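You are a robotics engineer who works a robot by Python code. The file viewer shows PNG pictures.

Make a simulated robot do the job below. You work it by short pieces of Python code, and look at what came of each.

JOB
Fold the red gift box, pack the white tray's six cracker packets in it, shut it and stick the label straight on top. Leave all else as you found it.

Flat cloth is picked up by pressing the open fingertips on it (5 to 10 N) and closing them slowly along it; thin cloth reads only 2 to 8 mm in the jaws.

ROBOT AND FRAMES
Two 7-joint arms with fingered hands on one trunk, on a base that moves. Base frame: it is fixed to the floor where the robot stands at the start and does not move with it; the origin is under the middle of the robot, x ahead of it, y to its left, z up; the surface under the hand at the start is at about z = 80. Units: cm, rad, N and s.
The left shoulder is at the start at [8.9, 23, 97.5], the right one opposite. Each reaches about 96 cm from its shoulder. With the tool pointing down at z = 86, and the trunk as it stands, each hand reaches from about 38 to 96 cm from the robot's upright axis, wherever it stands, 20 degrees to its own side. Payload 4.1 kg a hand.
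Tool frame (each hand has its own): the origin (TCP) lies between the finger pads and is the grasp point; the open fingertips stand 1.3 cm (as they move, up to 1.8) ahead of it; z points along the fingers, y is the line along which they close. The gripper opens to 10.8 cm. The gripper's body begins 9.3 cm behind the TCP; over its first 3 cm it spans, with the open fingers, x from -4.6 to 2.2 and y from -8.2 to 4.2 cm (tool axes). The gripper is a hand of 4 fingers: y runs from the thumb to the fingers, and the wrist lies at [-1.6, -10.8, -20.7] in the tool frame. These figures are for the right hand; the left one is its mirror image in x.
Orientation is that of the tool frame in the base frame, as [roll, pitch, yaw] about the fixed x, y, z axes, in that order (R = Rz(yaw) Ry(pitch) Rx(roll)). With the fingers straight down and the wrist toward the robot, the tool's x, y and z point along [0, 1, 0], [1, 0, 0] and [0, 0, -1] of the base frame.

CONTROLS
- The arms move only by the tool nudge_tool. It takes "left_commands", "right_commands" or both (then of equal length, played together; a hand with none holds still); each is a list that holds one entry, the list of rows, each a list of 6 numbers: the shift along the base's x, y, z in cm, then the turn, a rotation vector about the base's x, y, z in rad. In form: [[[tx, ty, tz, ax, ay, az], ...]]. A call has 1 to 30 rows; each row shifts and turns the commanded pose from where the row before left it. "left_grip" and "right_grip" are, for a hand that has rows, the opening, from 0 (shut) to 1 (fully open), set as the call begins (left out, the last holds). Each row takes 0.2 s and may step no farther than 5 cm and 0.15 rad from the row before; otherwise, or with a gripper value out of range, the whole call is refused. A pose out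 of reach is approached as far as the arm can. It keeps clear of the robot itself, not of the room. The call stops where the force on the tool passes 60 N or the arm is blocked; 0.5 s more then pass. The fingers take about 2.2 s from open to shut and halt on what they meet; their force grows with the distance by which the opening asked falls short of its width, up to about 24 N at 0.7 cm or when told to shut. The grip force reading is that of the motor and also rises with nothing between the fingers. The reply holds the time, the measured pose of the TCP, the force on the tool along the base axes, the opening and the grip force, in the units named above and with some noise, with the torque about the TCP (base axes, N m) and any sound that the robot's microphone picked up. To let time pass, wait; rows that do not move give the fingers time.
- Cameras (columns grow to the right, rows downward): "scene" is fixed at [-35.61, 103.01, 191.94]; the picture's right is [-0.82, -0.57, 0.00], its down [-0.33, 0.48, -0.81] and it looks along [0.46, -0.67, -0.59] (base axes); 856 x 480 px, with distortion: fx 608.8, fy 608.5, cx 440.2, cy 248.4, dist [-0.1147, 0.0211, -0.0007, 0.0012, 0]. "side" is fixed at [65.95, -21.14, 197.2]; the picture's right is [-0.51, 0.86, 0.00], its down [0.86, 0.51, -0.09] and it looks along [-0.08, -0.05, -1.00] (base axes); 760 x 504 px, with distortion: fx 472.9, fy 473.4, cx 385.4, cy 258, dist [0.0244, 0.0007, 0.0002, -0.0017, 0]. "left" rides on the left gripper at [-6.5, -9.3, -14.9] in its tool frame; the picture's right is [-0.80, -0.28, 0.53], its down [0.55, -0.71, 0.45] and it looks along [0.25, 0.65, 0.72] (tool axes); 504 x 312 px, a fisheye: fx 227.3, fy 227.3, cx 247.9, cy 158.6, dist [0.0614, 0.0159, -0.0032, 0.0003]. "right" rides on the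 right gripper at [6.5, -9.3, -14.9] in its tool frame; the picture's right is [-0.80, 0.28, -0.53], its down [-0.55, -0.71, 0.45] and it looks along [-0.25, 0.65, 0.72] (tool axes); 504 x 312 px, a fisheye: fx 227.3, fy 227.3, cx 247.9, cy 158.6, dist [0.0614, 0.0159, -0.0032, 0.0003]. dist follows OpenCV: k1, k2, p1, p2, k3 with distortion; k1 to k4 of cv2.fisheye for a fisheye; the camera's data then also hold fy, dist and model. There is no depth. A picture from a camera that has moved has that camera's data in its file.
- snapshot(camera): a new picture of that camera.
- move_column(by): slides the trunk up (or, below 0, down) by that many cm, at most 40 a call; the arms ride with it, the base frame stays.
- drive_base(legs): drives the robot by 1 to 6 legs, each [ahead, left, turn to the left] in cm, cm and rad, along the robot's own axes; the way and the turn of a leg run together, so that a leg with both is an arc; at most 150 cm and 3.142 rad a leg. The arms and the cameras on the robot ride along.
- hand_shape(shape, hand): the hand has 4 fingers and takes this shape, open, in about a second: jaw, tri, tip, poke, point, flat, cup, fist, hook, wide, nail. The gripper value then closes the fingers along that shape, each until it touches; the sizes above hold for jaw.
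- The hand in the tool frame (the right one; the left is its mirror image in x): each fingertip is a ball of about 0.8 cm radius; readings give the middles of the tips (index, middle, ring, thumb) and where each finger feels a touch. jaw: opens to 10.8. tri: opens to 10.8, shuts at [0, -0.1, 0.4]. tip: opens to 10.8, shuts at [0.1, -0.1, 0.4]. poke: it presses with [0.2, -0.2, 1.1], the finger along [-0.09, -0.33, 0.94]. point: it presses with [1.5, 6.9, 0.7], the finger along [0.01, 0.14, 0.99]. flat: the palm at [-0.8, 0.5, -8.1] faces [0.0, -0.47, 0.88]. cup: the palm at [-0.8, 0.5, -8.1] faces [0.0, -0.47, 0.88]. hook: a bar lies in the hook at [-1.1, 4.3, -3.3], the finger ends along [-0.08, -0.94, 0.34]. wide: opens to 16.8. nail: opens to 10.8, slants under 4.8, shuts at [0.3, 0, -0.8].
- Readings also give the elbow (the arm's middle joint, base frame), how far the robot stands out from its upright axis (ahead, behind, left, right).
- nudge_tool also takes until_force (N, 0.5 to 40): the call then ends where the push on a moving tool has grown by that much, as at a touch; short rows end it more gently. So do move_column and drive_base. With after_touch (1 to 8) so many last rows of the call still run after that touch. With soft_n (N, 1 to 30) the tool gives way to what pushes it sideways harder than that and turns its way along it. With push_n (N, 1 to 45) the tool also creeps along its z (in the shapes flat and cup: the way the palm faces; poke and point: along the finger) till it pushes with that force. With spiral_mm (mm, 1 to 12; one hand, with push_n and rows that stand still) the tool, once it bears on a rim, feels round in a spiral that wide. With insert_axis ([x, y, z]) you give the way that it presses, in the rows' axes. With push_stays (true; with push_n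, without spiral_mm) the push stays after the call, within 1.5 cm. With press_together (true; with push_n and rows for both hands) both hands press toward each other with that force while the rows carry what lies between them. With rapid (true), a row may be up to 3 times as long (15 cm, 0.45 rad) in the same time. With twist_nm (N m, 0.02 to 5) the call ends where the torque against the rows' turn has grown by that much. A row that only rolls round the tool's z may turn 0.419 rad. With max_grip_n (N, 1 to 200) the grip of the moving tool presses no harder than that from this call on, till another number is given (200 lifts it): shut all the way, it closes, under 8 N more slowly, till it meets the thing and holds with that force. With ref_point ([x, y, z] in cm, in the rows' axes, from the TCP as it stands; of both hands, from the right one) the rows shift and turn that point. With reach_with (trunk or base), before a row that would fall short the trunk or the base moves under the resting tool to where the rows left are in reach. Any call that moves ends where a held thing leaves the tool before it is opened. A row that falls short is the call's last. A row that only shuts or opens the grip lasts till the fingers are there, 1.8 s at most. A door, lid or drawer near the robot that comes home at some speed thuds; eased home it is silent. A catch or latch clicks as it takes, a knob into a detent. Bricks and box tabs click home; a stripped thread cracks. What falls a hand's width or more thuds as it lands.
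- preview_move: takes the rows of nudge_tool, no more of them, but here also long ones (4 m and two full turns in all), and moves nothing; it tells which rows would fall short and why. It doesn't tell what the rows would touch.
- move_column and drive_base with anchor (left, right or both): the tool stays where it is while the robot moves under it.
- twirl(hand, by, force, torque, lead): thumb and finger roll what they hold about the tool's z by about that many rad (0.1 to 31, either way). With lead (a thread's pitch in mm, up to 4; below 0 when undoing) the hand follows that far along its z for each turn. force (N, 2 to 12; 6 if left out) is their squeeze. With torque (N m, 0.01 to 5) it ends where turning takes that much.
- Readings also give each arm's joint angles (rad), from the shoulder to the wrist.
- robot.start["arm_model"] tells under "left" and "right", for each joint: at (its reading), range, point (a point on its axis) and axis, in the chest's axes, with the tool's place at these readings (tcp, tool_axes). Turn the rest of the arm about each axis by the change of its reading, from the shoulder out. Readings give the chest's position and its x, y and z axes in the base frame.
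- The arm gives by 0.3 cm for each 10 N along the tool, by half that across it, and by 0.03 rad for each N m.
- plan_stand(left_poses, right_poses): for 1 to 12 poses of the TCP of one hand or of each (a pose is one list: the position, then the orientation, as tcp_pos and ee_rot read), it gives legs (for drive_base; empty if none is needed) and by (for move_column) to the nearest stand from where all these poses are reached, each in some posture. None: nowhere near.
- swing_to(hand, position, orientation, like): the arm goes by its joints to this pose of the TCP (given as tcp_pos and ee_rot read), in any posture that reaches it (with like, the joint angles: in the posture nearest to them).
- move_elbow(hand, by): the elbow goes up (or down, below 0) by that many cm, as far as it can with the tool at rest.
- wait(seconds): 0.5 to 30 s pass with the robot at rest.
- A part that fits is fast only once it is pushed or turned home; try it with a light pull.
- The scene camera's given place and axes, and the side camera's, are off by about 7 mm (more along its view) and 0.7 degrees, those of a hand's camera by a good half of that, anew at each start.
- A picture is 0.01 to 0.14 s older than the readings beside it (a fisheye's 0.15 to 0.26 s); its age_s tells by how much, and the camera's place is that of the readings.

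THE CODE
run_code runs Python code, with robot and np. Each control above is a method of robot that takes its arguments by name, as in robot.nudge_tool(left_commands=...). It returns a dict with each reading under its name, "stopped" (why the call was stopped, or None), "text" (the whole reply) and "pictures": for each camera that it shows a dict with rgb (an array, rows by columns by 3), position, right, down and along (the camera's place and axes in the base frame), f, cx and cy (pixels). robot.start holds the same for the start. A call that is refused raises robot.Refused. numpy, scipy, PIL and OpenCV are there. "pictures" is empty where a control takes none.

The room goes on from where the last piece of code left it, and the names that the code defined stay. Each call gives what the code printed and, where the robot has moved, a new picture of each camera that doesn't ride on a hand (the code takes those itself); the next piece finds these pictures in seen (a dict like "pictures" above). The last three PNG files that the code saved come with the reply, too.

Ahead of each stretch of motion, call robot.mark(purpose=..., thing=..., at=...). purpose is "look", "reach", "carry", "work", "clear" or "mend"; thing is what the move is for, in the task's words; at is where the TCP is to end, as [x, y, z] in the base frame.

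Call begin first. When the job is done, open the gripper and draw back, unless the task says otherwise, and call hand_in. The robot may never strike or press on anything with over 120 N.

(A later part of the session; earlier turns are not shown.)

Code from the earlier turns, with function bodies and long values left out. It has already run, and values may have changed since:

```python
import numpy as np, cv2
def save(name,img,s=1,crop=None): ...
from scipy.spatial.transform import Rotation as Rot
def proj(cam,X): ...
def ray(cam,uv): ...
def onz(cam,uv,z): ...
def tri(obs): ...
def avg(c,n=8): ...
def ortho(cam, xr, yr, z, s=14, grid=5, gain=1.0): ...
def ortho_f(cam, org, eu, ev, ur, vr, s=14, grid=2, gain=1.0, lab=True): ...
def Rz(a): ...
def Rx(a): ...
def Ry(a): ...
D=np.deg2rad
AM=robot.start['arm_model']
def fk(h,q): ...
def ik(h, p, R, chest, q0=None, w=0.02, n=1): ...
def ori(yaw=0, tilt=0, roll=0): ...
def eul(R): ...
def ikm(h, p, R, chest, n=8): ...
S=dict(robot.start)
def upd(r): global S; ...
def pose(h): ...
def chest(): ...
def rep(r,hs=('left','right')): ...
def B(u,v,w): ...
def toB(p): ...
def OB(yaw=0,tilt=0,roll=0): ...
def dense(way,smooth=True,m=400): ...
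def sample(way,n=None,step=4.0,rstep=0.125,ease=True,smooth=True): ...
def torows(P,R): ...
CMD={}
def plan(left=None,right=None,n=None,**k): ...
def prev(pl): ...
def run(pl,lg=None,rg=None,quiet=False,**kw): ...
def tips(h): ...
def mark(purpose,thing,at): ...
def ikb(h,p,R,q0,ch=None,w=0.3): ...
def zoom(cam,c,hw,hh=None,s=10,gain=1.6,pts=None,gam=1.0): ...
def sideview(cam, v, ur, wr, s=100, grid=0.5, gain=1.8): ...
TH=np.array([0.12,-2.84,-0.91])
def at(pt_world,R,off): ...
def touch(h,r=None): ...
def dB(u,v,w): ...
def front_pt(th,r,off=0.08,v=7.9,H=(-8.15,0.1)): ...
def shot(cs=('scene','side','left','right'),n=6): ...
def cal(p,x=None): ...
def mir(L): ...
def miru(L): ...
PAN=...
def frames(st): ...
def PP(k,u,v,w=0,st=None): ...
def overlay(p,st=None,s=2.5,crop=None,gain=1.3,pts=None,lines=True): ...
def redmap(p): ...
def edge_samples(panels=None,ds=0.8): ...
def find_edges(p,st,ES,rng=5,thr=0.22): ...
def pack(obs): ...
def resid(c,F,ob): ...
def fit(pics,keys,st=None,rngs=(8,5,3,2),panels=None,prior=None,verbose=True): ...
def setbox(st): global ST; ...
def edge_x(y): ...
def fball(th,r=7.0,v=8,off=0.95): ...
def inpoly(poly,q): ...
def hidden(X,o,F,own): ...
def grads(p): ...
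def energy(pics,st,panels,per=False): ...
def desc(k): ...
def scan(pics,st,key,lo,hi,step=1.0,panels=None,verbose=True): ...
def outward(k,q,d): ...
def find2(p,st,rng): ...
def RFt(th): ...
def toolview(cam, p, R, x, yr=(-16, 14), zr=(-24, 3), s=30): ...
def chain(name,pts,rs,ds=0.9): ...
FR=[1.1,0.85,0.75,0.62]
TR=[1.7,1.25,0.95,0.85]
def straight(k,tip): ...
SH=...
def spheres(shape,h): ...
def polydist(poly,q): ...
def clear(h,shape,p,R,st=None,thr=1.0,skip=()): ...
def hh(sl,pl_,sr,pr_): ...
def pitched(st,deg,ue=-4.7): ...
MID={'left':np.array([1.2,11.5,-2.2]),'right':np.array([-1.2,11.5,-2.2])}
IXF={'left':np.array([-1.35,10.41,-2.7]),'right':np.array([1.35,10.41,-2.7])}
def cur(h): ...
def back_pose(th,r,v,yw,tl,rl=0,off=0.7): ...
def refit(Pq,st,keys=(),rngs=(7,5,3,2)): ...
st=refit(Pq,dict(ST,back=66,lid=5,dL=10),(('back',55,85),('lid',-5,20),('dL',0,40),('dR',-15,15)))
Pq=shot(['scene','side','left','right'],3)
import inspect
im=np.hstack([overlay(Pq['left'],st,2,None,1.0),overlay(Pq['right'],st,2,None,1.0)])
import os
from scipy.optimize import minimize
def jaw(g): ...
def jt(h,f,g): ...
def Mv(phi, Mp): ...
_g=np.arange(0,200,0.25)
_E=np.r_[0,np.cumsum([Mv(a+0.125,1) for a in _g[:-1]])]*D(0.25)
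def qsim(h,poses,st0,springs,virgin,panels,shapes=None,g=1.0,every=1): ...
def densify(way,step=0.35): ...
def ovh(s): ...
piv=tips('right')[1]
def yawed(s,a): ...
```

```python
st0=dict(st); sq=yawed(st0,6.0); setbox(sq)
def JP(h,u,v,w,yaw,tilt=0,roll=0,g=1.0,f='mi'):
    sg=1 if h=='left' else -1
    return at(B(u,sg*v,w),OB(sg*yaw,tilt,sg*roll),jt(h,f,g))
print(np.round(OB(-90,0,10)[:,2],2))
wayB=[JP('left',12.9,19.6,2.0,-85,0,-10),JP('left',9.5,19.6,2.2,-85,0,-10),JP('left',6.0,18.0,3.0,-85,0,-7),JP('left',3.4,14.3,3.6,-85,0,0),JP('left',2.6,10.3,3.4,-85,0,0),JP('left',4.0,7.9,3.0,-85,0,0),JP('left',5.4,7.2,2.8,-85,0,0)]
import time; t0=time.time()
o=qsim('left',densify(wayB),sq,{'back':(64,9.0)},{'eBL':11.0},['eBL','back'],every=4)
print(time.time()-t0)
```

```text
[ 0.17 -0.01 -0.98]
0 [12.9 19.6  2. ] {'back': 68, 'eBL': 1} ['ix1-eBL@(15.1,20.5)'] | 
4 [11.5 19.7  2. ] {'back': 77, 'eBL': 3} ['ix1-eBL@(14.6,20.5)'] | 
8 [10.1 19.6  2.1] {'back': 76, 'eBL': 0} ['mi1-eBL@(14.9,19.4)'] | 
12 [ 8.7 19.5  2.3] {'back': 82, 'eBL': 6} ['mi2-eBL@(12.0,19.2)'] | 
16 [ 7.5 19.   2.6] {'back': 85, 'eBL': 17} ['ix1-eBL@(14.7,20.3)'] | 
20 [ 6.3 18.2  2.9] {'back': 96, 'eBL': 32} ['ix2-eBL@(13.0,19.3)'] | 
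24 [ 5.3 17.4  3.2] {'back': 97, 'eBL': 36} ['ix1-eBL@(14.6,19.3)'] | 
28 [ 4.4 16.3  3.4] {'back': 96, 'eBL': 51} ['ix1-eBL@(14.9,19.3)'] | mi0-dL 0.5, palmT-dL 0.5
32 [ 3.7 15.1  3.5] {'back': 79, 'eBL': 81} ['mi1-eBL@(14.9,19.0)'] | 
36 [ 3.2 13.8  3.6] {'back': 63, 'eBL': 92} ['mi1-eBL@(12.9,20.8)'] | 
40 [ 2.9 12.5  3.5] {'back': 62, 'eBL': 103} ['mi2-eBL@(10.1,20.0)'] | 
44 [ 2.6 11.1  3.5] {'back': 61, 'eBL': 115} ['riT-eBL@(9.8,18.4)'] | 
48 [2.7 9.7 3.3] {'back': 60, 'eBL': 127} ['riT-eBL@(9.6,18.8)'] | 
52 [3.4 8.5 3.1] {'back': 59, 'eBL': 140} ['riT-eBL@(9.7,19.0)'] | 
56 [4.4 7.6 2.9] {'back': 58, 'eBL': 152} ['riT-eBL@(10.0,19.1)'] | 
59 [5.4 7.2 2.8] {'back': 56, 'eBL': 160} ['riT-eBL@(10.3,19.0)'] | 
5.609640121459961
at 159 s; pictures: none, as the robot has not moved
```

```python
def qsim(h,poses,st0,springs,virgin,panels,shape='flat',every=1,ref=None):
    keys=list(springs)+list(virgin); x=np.array([st0[k] for k in keys],float); out=[]; nm,P,rs=spheres(shape,h)
    sh=SH[shape] if isinstance(shape,str) else shape; ref=np.array(sh['mi'][-1])*([-1,1,1] if h=='left' else 1)
    for i,(p,R) in enumerate(poses):
        X=p+P@R.T
        def E(x,info=False):
            s=dict(st0,**dict(zip(keys,x))); F=frames(s); e=0; C=[]
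            for k,(k0,kk) in springs.items(): e+=0.5*kk*D(s[k]-k0)**2
            for k,Mp in virgin.items(): e+=Mp*np.interp(abs(s[k]),_g,_E)
            for k in panels:
                Rk,t=F[k]; q=(X-t)@Rk; d=np.hypot(polydist(PAN[k][3],q[:,:2]),q[:,2])-rs-0.1
                e+=20*np.sum(np.minimum(d,0)**2)
                if info and d.min()<0: j=d.argmin(); C.append('%s-%s@(%.1f,%.1f)'%(nm[j],k,q[j,0],q[j,1]))
                if k[0]=='e':
                    Q=np.array(PAN[k][3]); z=(np.c_[Q,np.zeros(len(Q))]@Rk.T+t)[:,2]-80.2; e+=20*np.sum(np.minimum(z,0)**2)
            return C if info else e
        x=minimize(E,x,method='L-BFGS-B',bounds=[(a-8,a+8) for a in x],options=dict(eps=1e-3,maxiter=40)).x
        s=dict(st0,**dict(zip(keys,x))); out.append(s)
        if i%every==0 or i==len(poses)-1:
            print(i,toB(p+R@ref).round(1),{k:round(s[k]) for k in keys},E(x,True),'|',clear(h,shape,p,R,s,0.7,skip=tuple(panels)))
    return out
def FP(h,u,v,w,yaw,tilt=0,roll=0):
    sg=1 if h=='left' else -1
    return at(B(u,sg*v,w),OB(sg*yaw,tilt,sg*roll),MID[h])
wayB=[FP('left',13.9,17.8,1.5,-85,-5,-12),FP('left',9.8,17.8,1.6,-85,-5,-10),FP('left',6.0,16.5,2.2,-85,-10,-5),FP('left',3.4,13.6,2.9,-85,-18,0),FP('left',2.6,10.0,3.0,-85,-25,0),FP('left',3.6,7.6,2.5,-85,-28,0),FP('left',5.0,6.7,2.2,-85,-28,0)]
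o=qsim('left',densify(wayB),sq,{'back':(64,9.0)},{'eBL':11.0},['eBL','back'],every=4)
print()
wayF=[FP('left',-13.9,17.8,1.5,-85,-5,8),FP('left',-9.8,17.8,1.6,-85,-5,8),FP('left',-6.0,16.5,2.0,-85,-10,5),FP('left',-3.4,13.6,2.5,-85,-18,0),FP('left',-2.6,10.0,2.6,-85,-25,0),FP('left',-3.6,7.6,2.3,-85,-28,0),FP('left',-5.0,6.7,2.2,-85,-28,0)]
o=qsim('left',densify(wayF),dict(sq,eBL=80),{'front':(74,13.0)},{'eFL':11.0},['eFL','front'],every=4)
for w in wayB+wayF:
    q,e,m,J=ikb('left',*w,S['left_joint angles']); print(round(e,1),round(m,2),q.round(2))
```

```text
0 [13.9 17.8  1.5] {'back': 64, 'eBL': 0} [] | 
4 [12.5 17.9  1.5] {'back': 71, 'eBL': 3} ['ix1-eBL@(13.0,20.7)'] | 
8 [11.1 17.9  1.6] {'back': 81, 'eBL': 8} ['ixT-eBL@(10.9,18.6)'] | 
12 [ 9.7 17.8  1.6] {'back': 94, 'eBL': 17} ['ixT-eBL@(11.0,18.7)'] | 
16 [ 8.3 17.5  1.6] {'back': 87, 'eBL': 33} ['ixT-eBL@(10.7,18.9)'] | 
20 [ 7.  17.   1.9] {'back': 77, 'eBL': 48} ['ixT-eBL@(10.2,19.4)'] | 
24 [ 5.9 16.4  2.2] {'back': 68, 'eBL': 59} ['ixT-eBL@(9.3,20.1)'] | 
28 [ 4.9 15.7  2.4] {'back': 54, 'eBL': 60} ['mi2-eBL@(9.1,19.0)'] | 
32 [ 4.1 14.8  2.7] {'back': 57, 'eBL': 71} ['mi2-eBL@(9.1,19.2)'] | 
36 [ 3.5 13.8  2.9] {'back': 58, 'eBL': 81} ['mi2-eBL@(9.1,19.4)'] | 
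40 [ 3.1 12.7  3. ] {'back': 59, 'eBL': 92} ['mi2-eBL@(9.1,19.6)'] | 
44 [ 2.8 11.6  3.1] {'back': 59, 'eBL': 103} ['riT-eBL@(9.9,17.7)'] | 
48 [ 2.6 10.3  3.1] {'back': 60, 'eBL': 116} ['riT-eBL@(9.9,18.1)'] | 
52 [2.8 9.1 2.8] {'back': 60, 'eBL': 130} ['riT-eBL@(9.7,18.4)'] | 
56 [3.4 7.9 2.6] {'back': 59, 'eBL': 143} ['riT-eBL@(9.8,18.7)'] | 
60 [4.4 7.  2.4] {'back': 57, 'eBL': 155} ['riT-eBL@(10.0,18.8)'] | 
62 [5.  6.7 2.2] {'back': 56, 'eBL': 161} ['riT-eBL@(10.2,18.8)'] | 

0 [-13.9  17.8   1.5] {'front': 74, 'eFL': 0} [] | 
4 [-12.5  17.8   1.5] {'front': 74, 'eFL': 0} [] | 
8 [-11.1  17.8   1.5] {'front': 80, 'eFL': 5} ['riT-eFL@(-10.7,18.9)'] | 
12 [-9.7 17.8  1.6] {'front': 91, 'eFL': 14} ['riT-eFL@(-10.7,18.9)'] | 
16 [-8.3 17.5  1.5] {'front': 90, 'eFL': 27} ['riT-eFL@(-10.6,19.0)'] | 
20 [-7.1 17.1  1.8] {'front': 88, 'eFL': 40} ['riT-eFL@(-10.7,19.2)'] | 
24 [-5.9 16.5  2. ] {'front': 83, 'eFL': 52} ['riT-eFL@(-10.5,19.6)'] | 
28 [-4.9 15.7  2.1] {'front': 78, 'eFL': 63} ['riT-eFL@(-10.0,20.1)'] | 
32 [-4.1 14.9  2.3] {'front': 76, 'eFL': 75} ['miT-eFL@(-9.5,17.9)'] | 
36 [-3.5 13.9  2.5] {'front': 74, 'eFL': 87} ['miT-eFL@(-9.3,18.3)'] | 
40 [-3.1 12.7  2.6] {'front': 74, 'eFL': 99} ['miT-eFL@(-9.3,18.6)'] | 
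44 [-2.8 11.6  2.7] {'front': 70, 'eFL': 110} ['ixT-eFL@(-10.6,16.9)'] | 
48 [-2.6 10.3  2.7] {'front': 69, 'eFL': 124} ['ixT-eFL@(-10.5,17.5)'] | 
52 [-2.8  9.1  2.5] {'front': 69, 'eFL': 137} ['ixT-eFL@(-10.4,18.1)'] | 
56 [-3.4  7.9  2.4] {'front': 68, 'eFL': 150} ['ixT-eFL@(-10.5,18.5)'] | 
60 [-4.4  7.   2.3] {'front': 67, 'eFL': 162} ['ixT-eFL@(-10.7,18.8)'] | 
62 [-5.   6.7  2.2] {'front': 66, 'eFL': 168} ['ixT-eFL@(-10.9,18.9)'] | 
0.0 0.64 [ 1.04  0.69 -0.99  1.01  1.83 -1.37 -1.1 ]
0.0 0.74 [ 0.95  0.83 -1.    1.33  1.81 -1.27 -0.97]
0.0 0.85 [ 0.95  0.96 -1.1   1.66  1.68 -1.13 -0.76]
0.0 0.61 [ 1.06  1.   -1.27  1.9   1.46 -1.08 -0.45]
0.0 0.57 [ 1.2   0.92 -1.4   1.94  1.41 -1.15 -0.26]
0.0 0.63 [ 1.26  0.83 -1.45  1.88  1.41 -1.17 -0.21]
0.0 0.69 [ 1.27  0.79 -1.45  1.82  1.42 -1.18 -0.24]
0.0 0.13 [ 0.2   1.2  -0.72  2.38  1.12 -0.96 -0.56]
0.0 0.23 [ 0.34  1.18 -0.78  2.28  1.2  -0.95 -0.59]
0.0 0.3 [ 0.63  1.17 -1.    2.21  1.25 -0.98 -0.46]
0.0 0.38 [ 0.96  1.09 -1.25  2.13  1.34 -1.07 -0.31]
0.0 0.4 [ 1.14  0.98 -1.4   2.12  1.31 -1.15 -0.14]
0.0 0.38 [ 1.21  0.91 -1.47  2.13  1.29 -1.18 -0.03]
0.0 0.34 [ 1.21  0.9  -1.48  2.17  1.26 -1.19  0.02]
at 159 s; pictures: none, as the robot has not moved
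```

```python
cp,cR=cur('right'); print('cmd tip',(cp+cR@MID['right']),'act',tips('right')[1])
setbox(st0); a0=FP('left',14.4,17.8,1.6,-85,-5,-12); am=FP('left',17.3,18.2,7.5,-80,8,-8)
setbox(sq); a1=FP('left',12.9,17.8,1.5,-85,-5,-12)
rH=FP('right',1.0,2.0,1.6,-78,-7,0)
cp,cR=cur('right'); r1=(cp+[0,0,2.0],cR)
pl=plan(left=[am,a0],right=[r1,rH],step=3.0)
for i in range(len(pl['left'][0])):
    L=(pl['left'][0][i],pl['left'][1][i].as_matrix()); R_=(pl['right'][0][i],pl['right'][1][i].as_matrix())
    print(i,clear('left','flat',*L,st0,1.0),'||',clear('right','flat',*R_,st0,1.5))
prev(pl)
print(clear('right','flat',*rH,sq,3))
for w in wayB+wayF: print(hh('flat',w,'flat',rH),end=' ')
```

```text
cmd tip [ 22.00789276 -56.72351489  79.91074348] act [ 22.19636903 -56.58324623  80.73097366]
0 ix1-dL 0.7 || miT-table -0.6, miT-floor -0.5, riT-floor -0.4, ixT-floor -0.3, riT-table -0.2, ixT-table -0.1, thT-oR -0.0, ri2-oR 0.3, thT-table 0.7, mi1-oR 0.8, ix2-oR 1.2, thT-floor 1.3
1  || miT-floor -0.2, miT-table 0.0, riT-floor 0.3, ixT-floor 0.4, riT-table 0.5, ixT-table 0.6, thT-oR 0.7, riT-oR 0.9, thT-table 1.2, mi1-oR 1.4
2  || miT-floor 1.1, miT-table 1.3
3  || miT-floor 1.1, miT-table 1.3
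4  || miT-floor 1.1, miT-table 1.2
5  || miT-floor 0.9, miT-table 1.1, riT-floor 1.5
6 ix1-eBL 0.8 || miT-floor 0.8, miT-table 1.0, riT-floor 1.4, ixT-floor 1.5
7 ix1-eBL 0.6, miT-table 1.0 || miT-floor 0.8, miT-table 1.0, riT-floor 1.3, ixT-floor 1.4
7 rows: left hand would fall short: row 5 (row 5: the arm is stretched; short by 1.2 cm and 0.087 rad; the last pose is in reach with the trunk moved by -5.0 cm; with reach_with the robot looks for a place from which the rows are in reach)
left fingertips at the last pose, as now bent (base frame): [[38.3, -29.9, 82.9], [40.4, -31.0, 81.7], [43.1, -30.3, 81.7], [38.7, -24.9, 83.6]]
right fingertips at the last pose, as now bent (base frame): [[21.2, -48.9, 81.4], [23.7, -48.6, 80.6], [25.9, -50.0, 81.2], [19.8, -53.7, 82.6]]
miT-floor 0.8, miT-table 1.0, riT-floor 1.3, ixT-floor 1.4, riT-table 1.5, ixT-table 1.6, thT-floor 2.1, thT-table 2.3
('ixT', 'miT', 21.9) ('ixT', 'miT', 20.4) ('miT', 'miT', 17.9) ('miT', 'miT', 14.6) ('miT', 'miT', 10.9) ('miT', 'miT', 8.7) ('ixT', 'miT', 8.2) ('riT', 'ixT', 22.4) ('miT', 'ixT', 20.6) ('miT', 'ixT', 18.2) ('miT', 'ixT', 14.9) ('miT', 'ixT', 11.3) ('miT', 'ixT', 9.0) ('miT', 'ixT', 8.5)
at 159 s; pictures: scene, side
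```

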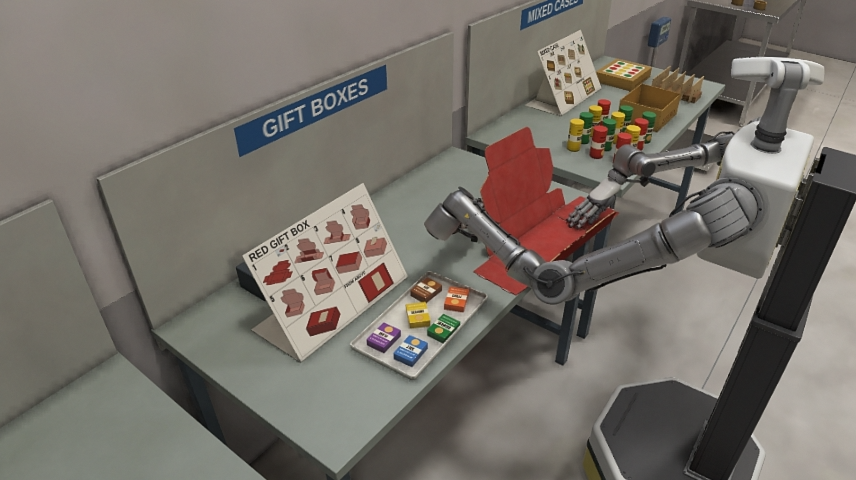

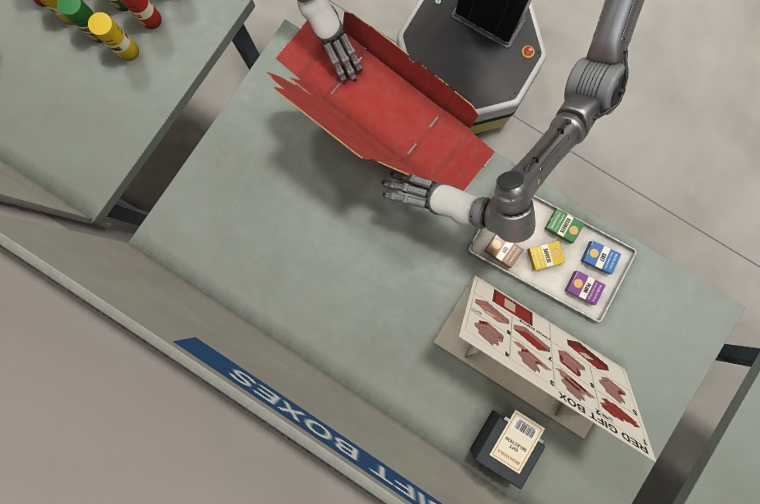

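```python
setbox(st0); a0=FP('left',15.0,18.4,1.7,-76,-5,-5); am=FP('left',17.6,17.6,7.5,-73,8,-3)
setbox(sq); a1=FP('left',13.3,18.2,1.5,-82,-5,-8)
pl=plan(left=[am,a0],right=[r1,rH],step=3.0)
for i in range(len(pl['left'][0])):
    L=(pl['left'][0][i],pl['left'][1][i].as_matrix()); print(i,clear('left','flat',*L,st0,1.0))
prev(pl)
o=qsim('left',densify([FP('left',14.5,18.2,1.5,-82,-5,-8),a1,FP('left',12.5,18.2,1.5,-82,-5,-8)]),sq,{'back':(64,9.0)},{'eBL':11.0},['eBL','back'],every=1)
```

```text
0 ix1-dL 0.7
1 
2 
3 
4 
5 ix1-eBL 0.7
6 ix1-eBL 0.4
6 rows: every row is in reach
left fingertips at the last pose, as now bent (base frame): [[38.7, -29.7, 82.7], [41.1, -30.6, 81.8], [43.6, -29.4, 82.1], [38.2, -24.8, 83.4]]
right fingertips at the last pose, as now bent (base frame): [[21.2, -48.9, 81.4], [23.7, -48.6, 80.6], [25.9, -50.0, 81.2], [19.8, -53.7, 82.6]]
0 [14.5 18.2  1.5] {'back': 64, 'eBL': 0} [] | 
1 [14.2 18.2  1.5] {'back': 64, 'eBL': 0} [] | 
2 [13.8 18.2  1.5] {'back': 64, 'eBL': 0} [] | 
3 [13.5 18.2  1.5] {'back': 66, 'eBL': 1} ['ix1-eBL@(13.2,20.9)'] | 
4 [13.2 18.2  1.5] {'back': 68, 'eBL': 2} ['ix1-eBL@(13.0,20.9)'] | 
5 [12.8 18.2  1.5] {'back': 71, 'eBL': 2} ['ix1-eBL@(12.9,20.9)'] | 
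6 [12.5 18.2  1.5] {'back': 73, 'eBL': 3} ['ix1-eBL@(12.7,20.9)'] |
at 159 s; pictures: scene, side
```

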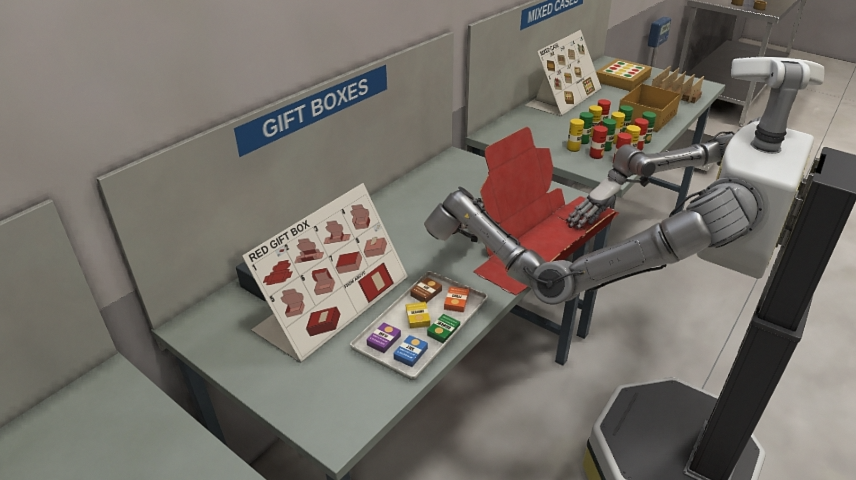

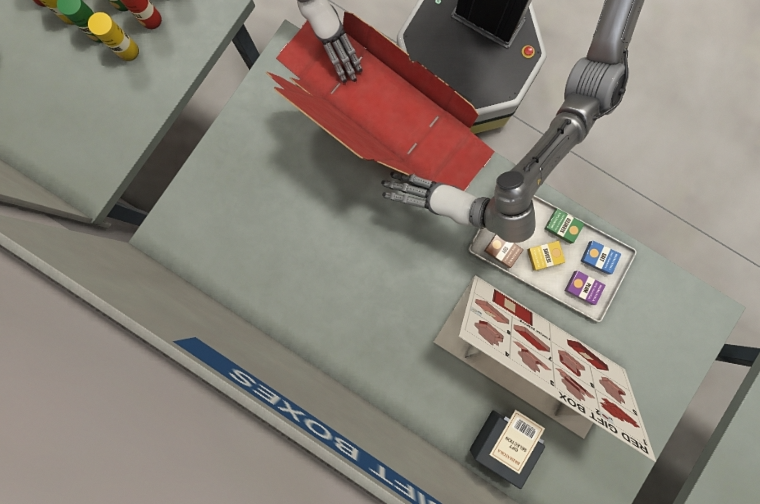

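```python
mark('reach','red gift box: back left ear',a0[0])
run(pl)
mark('work','red gift box: push it square to the table edge',a1[0])
run(plan(left=[a1],step=1.2))
Pq=shot(n=4)
st=refit(Pq,dict(sq),(('back',50,80),('front',65,85)),rngs=(10,7,5,3,2)); print(ovh(st))
save('a.png',overlay(Pq['side'],st,4,(230,0,530,270)))
save('b.png',np.hstack([overlay(Pq['left'],st,2,None,1.0),overlay(Pq['right'],st,2,None,1.0)]))
```

```text
t 161.7 stopped: None
  left [38.93, -19.0, 80.64] [-3.06, 0.084, 0.091] F [0.6, 0.0, -0.3] op 10.37 0.1 q [0.864, 0.48, -0.4, 1.051, 1.267, -1.562, -1.091]
  right [19.68, -59.46, 80.72] [-2.977, -0.011, 2.879] F [-1.0, -1.4, 1.1] op 0.01 0.0 q [0.592, 0.887, -0.848, 2.07, 1.147, -1.199, -0.241]
  | right_touch: [-, [-1.14, 11.69, -1.56], -, -] | left joints allow a turn about the tool's z of: [0.349, -3.316] | right joints allow a turn about the tool's z of: [2.269, -3.316]
t 164.3 stopped: None
  left [34.46, -17.35, 80.57] [-3.058, 0.139, 0.095] F [0.1, -0.3, -0.8] op 0.0 0.1 q [0.745, 0.538, -0.365, 1.258, 1.295, -1.635, -0.986]
  | left_touch: [-, -, -, [-2.16, 3.45, -4.5]] | right_touch: [-, [-1.11, 11.61, -1.57], -, -] | left joints allow a turn about the tool's z of: [0.698, -3.84]
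[10, 37, 0, 0] {'x': np.float64(23.88), 'y': np.float64(-46.79), 'yaw': np.float64(-0.15)} res 0.2
back best 75.5 per cam {'scene': np.float64(77.0), 'side': np.float64(74.0), 'left': np.float64(54.5), 'right': np.float64(69.5)}
front best 72.5 per cam {'scene': np.float64(65.0), 'side': np.float64(74.0), 'left': np.float64(84.5), 'right': np.float64(77.0)}
[3.72, 3.95, 3.11, 2.34, 1.47]
at 164 s; pictures: scene, side, a.png
```

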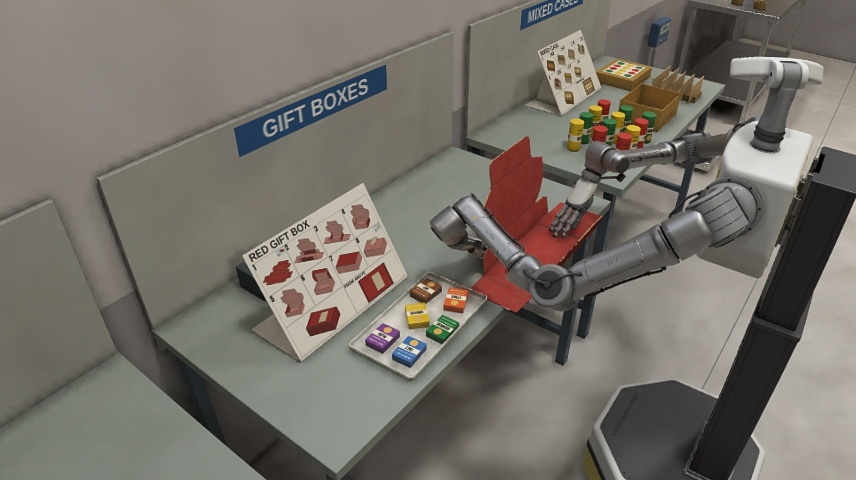

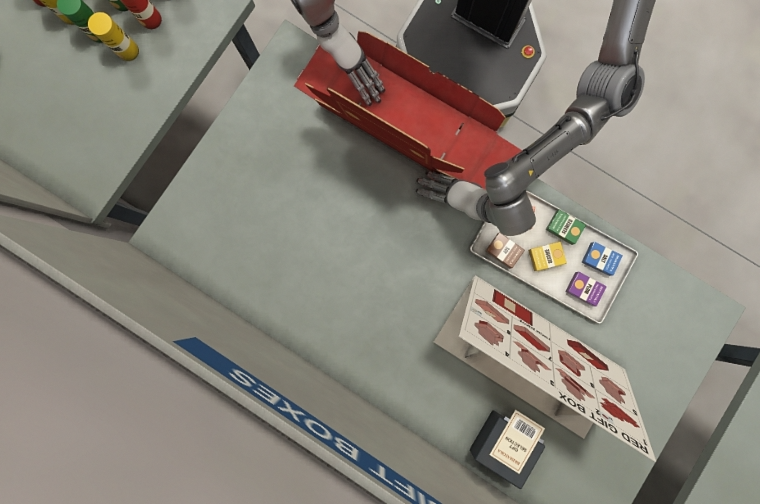

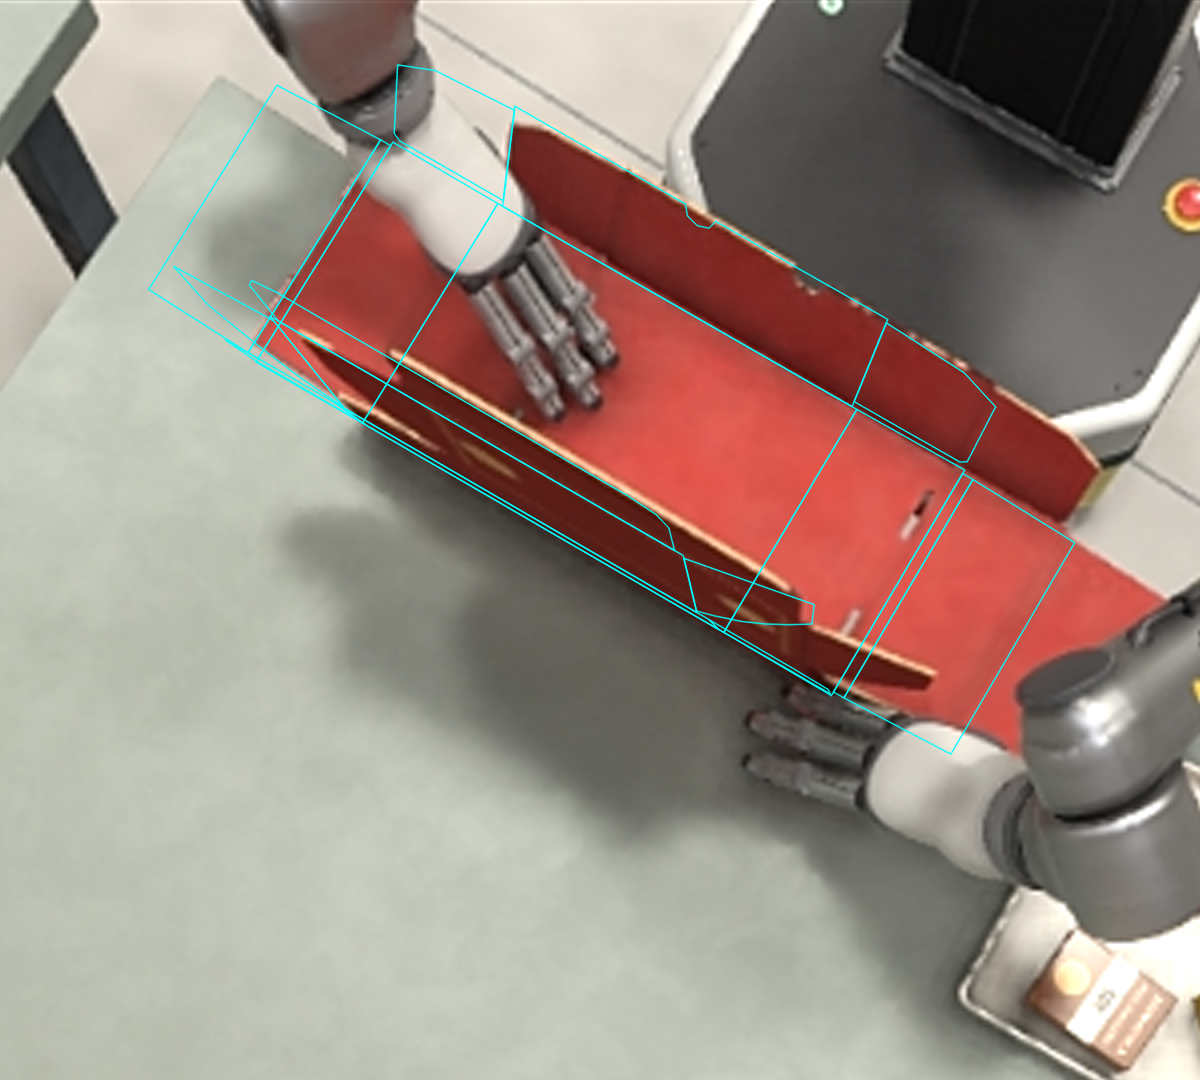

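```python
print(rH[0],eul(rH[1]),tips('right')-[0,0,80])
st=refit(Pq,dict(sq,x=24.2,y=-38.3,yaw=-2,back=78),(('back',60,95),('front',65,85)),rngs=(12,10,7,5,3,2)); print(ovh(st))
save('a.png',overlay(Pq['side'],st,3,(260,0,660,340)))
save('b.png',np.vstack([overlay(Pq['left'],st,2.4,None,1.0),overlay(Pq['right'],st,2.4,None,1.0)]))
save('c.png',overlay(Pq['scene'],st,4,(340,120,650,390),lines=False))
```

```text
[ 19.72192345 -59.4337306   80.81789592] [-3.01941960595019, 2.220446049250313e-16, 2.8887561755371958] [[ 21.34243358 -48.67590517   1.68475439]
 [ 23.8581762  -48.26067117   0.91877803]
 [ 26.01044533 -49.79231402   1.45804399]
 [ 20.00056772 -53.44565067   2.80221752]]
[26, 53, 11, 6] {'x': np.float64(24.0), 'y': np.float64(-39.32), 'yaw': np.float64(-1.16)} res 0.51
back best 76.5 per cam {'scene': np.float64(76.5), 'side': np.float64(76.5), 'left': np.float64(72.0), 'right': np.float64(72.0)}
front best 74.0 per cam {'scene': np.float64(69.5), 'side': np.float64(74.0), 'left': np.float64(77.0), 'right': np.float64(74.0)}
[3.4, 3.77, 3.31, 2.9, 2.18]
at 164 s; pictures: a.png, b.png, c.png
```

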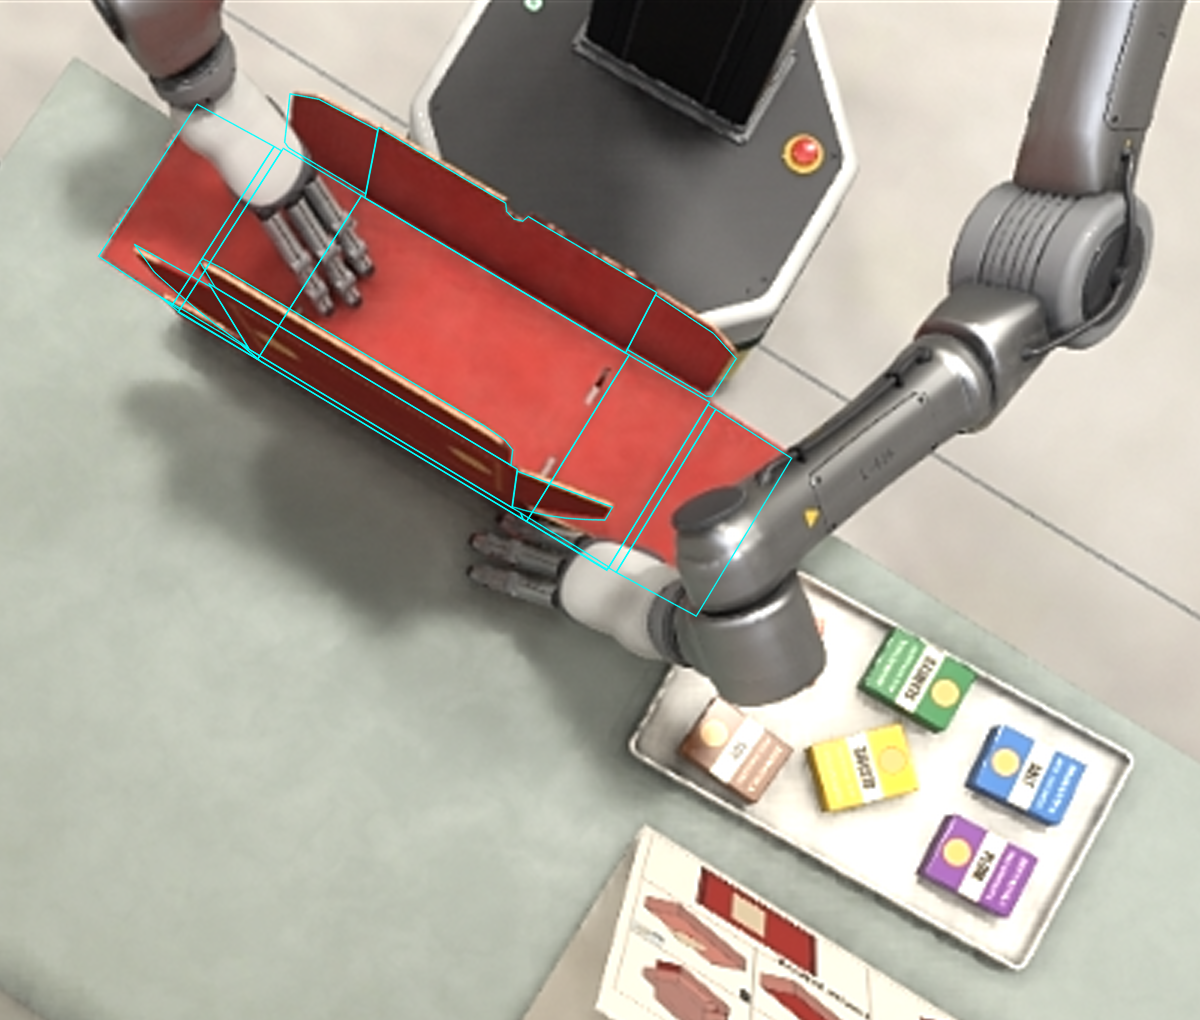

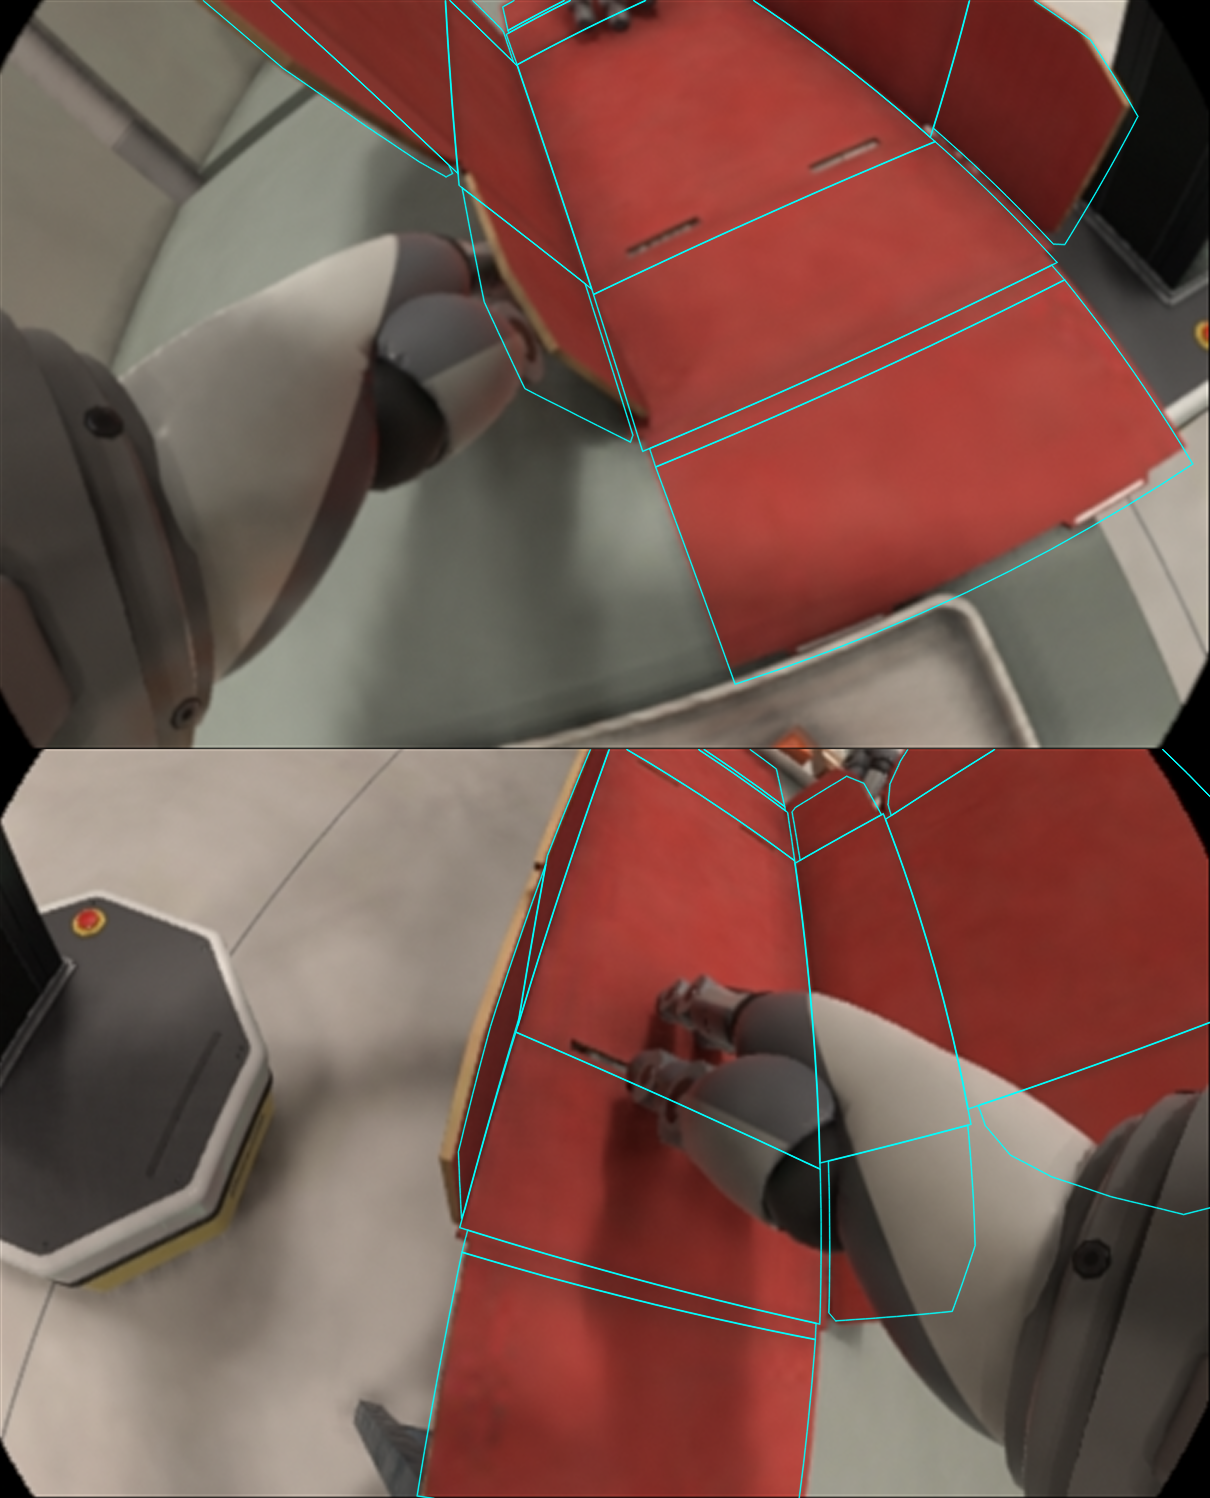

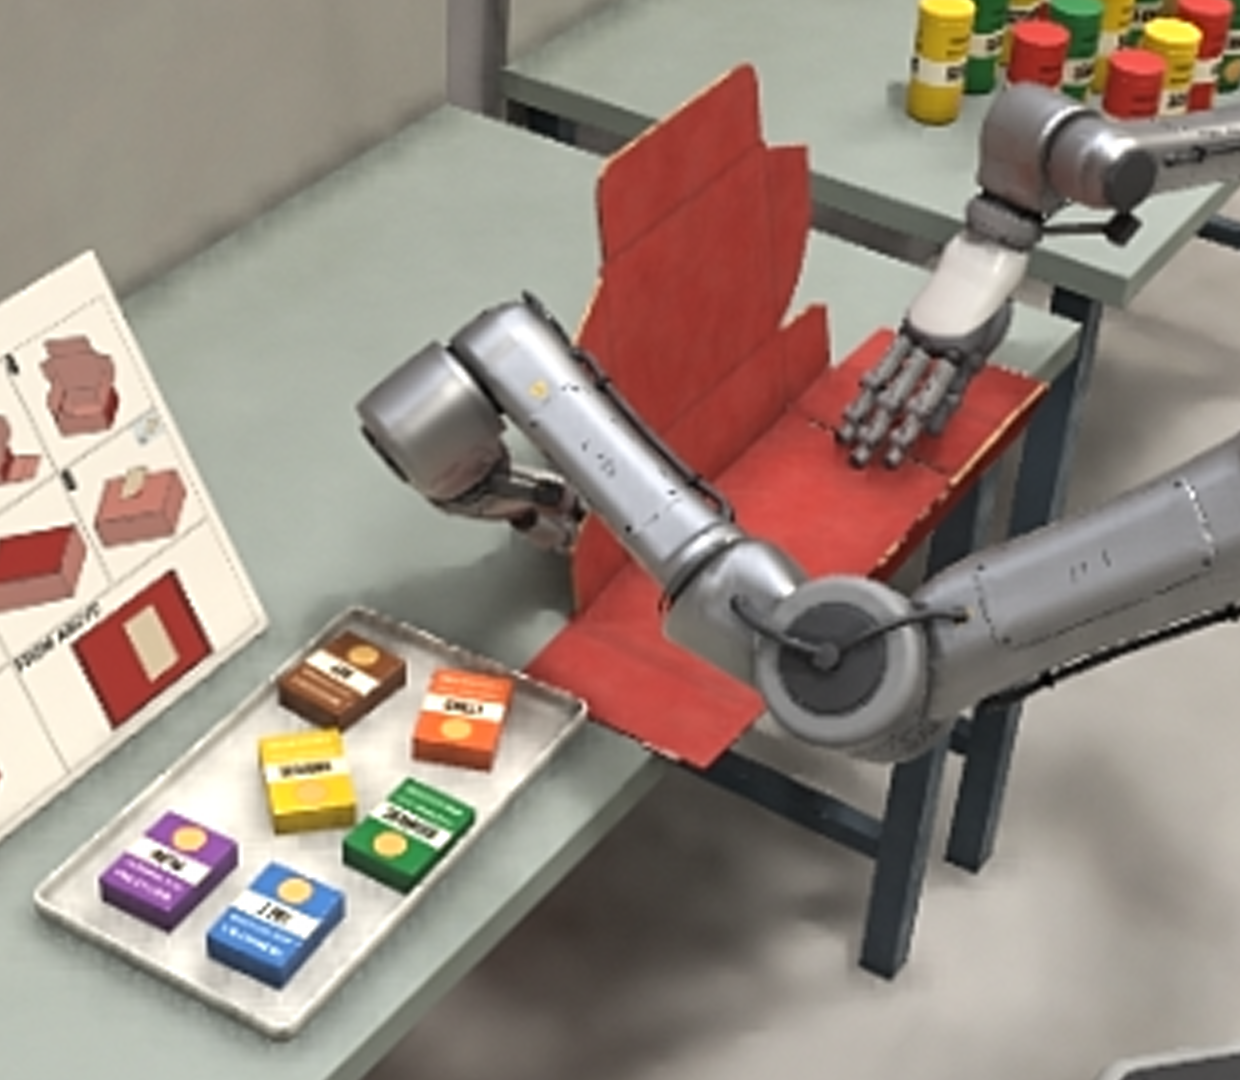

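View /workdir/runs/start0/b.png

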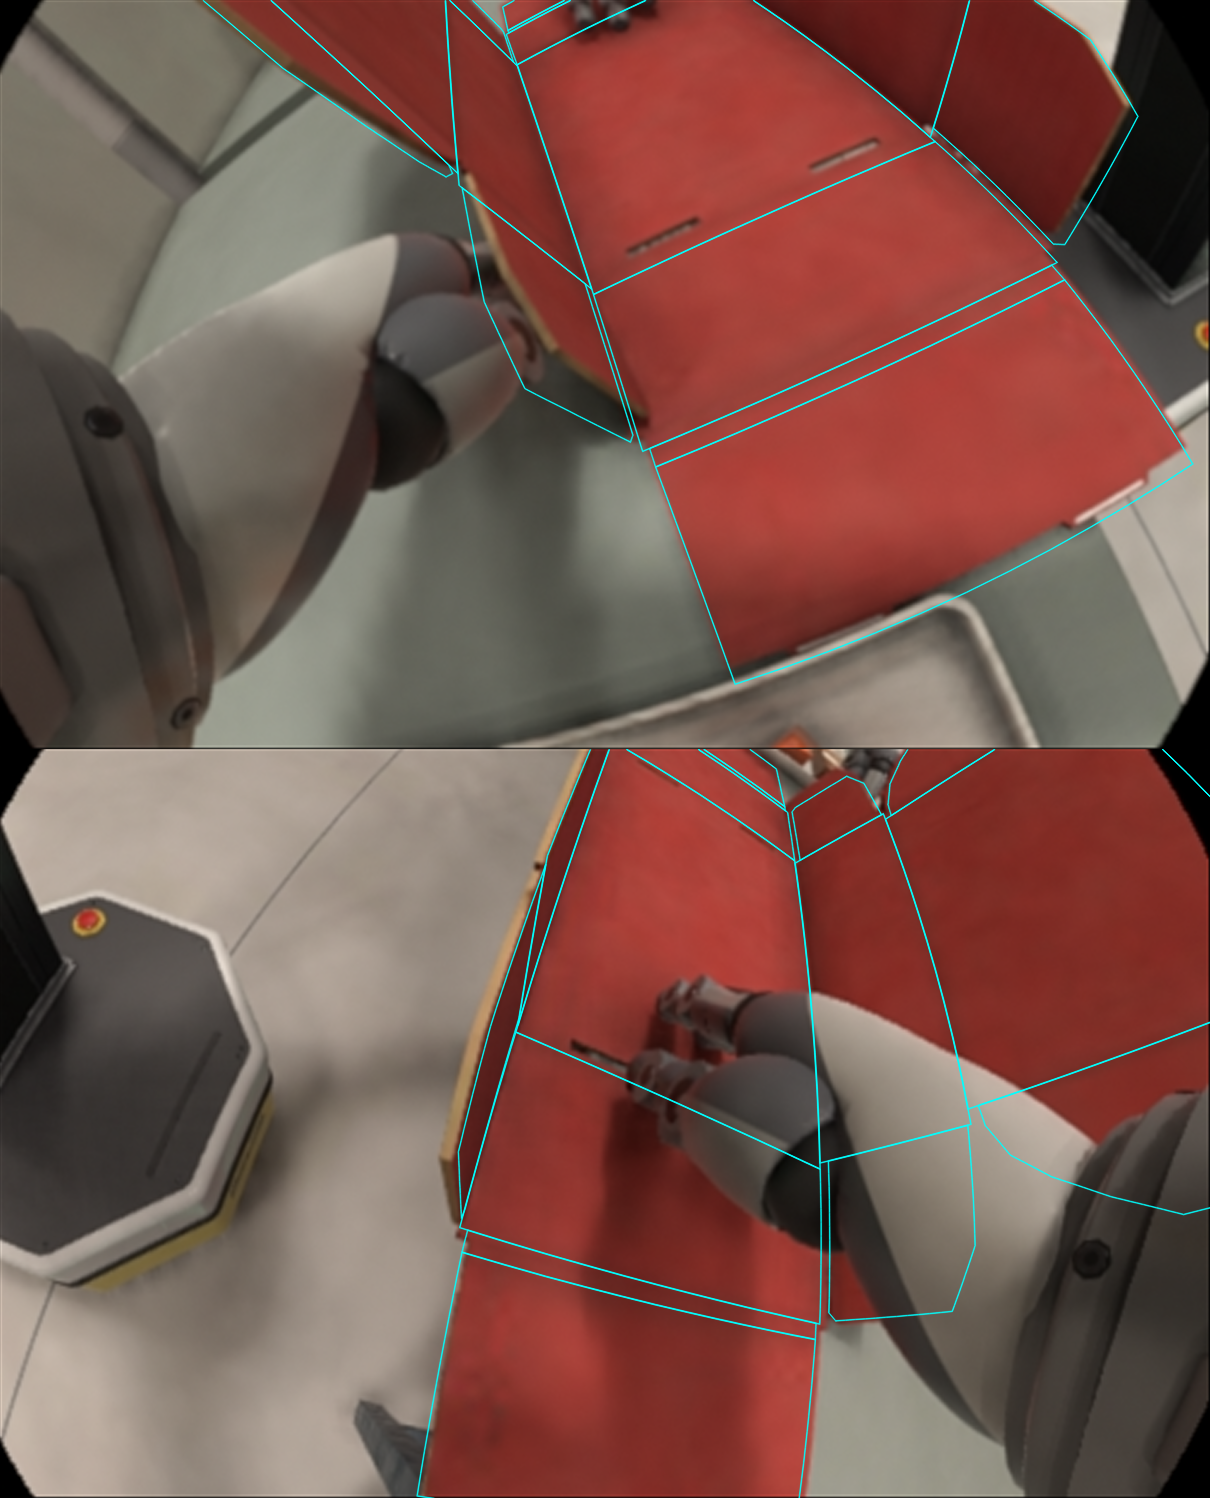

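```python
CMD.clear()
def cur(h):
    p,R=pose(h)
    if h in CMD and np.linalg.norm(CMD[h][0]-p)<1.6 and Rot.from_matrix(CMD[h][1]@R.T).magnitude()<0.13: return CMD[h]
    f=R.T@np.array(S[h+'_ft_force']); tq=np.array(S[h+'_wrist_torque'])
    if np.linalg.norm(f)<2 and np.linalg.norm(tq)<0.15: return p,R
    return p-R@(f*[0.015,0.015,0.03]),Rot.from_rotvec(-0.021*tq).as_matrix()@R
print(S['right_ft_force'],S['right_wrist_torque'])
p,R=pose('right'); CMD['right']=(p,R)
mark('mend','red gift box: slide it back from the tray',p+[-0.7,-6,0])
r=run(plan(right=[(p+[-0.7,-6,0],R)],step=0.9))
Pq=shot(n=4)
st=refit(Pq,dict(st,x=23.3,y=-45.0,yaw=0,back=66),(('back',50,85),('front',65,85)),rngs=(14,12,10,7,5,3,2)); print(ovh(st))
save('a.png',overlay(Pq['side'],st,3,(240,0,660,340)))
save('b.png',np.hstack([overlay(Pq['left'],st,2,None,1.0),overlay(Pq['right'],st,2,None,1.0)]))
```

```text
[-0.4, -0.4, 3.4] [0.39, -0.18, 0.06]
t 166.6 stopped: None
  right [19.12, -65.32, 80.48] [-2.979, -0.007, 2.884] F [-0.7, 0.8, 3.3] op 0.01 0.0 q [0.531, 1.011, -0.792, 2.077, 1.244, -1.148, -0.36]
  | right_touch: [-, [-1.08, 11.67, -1.58], -, -] | right joints allow a turn about the tool's z of: [2.618, -3.316]
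[9, 45, 1, 10] {'x': np.float64(23.8), 'y': np.float64(-48.33), 'yaw': np.float64(2.23)} res 0.5
back best 63.5 per cam {'scene': np.float64(53.0), 'side': np.float64(63.5), 'left': np.float64(50.0), 'right': np.float64(71.0)}
front best 69.5 per cam {'scene': np.float64(66.5), 'side': np.float64(72.5), 'left': np.float64(84.5), 'right': np.float64(71.0)}
[4.95, 4.82, 3.12, 1.47, 0.25]
at 167 s; pictures: scene, side, a.png
```

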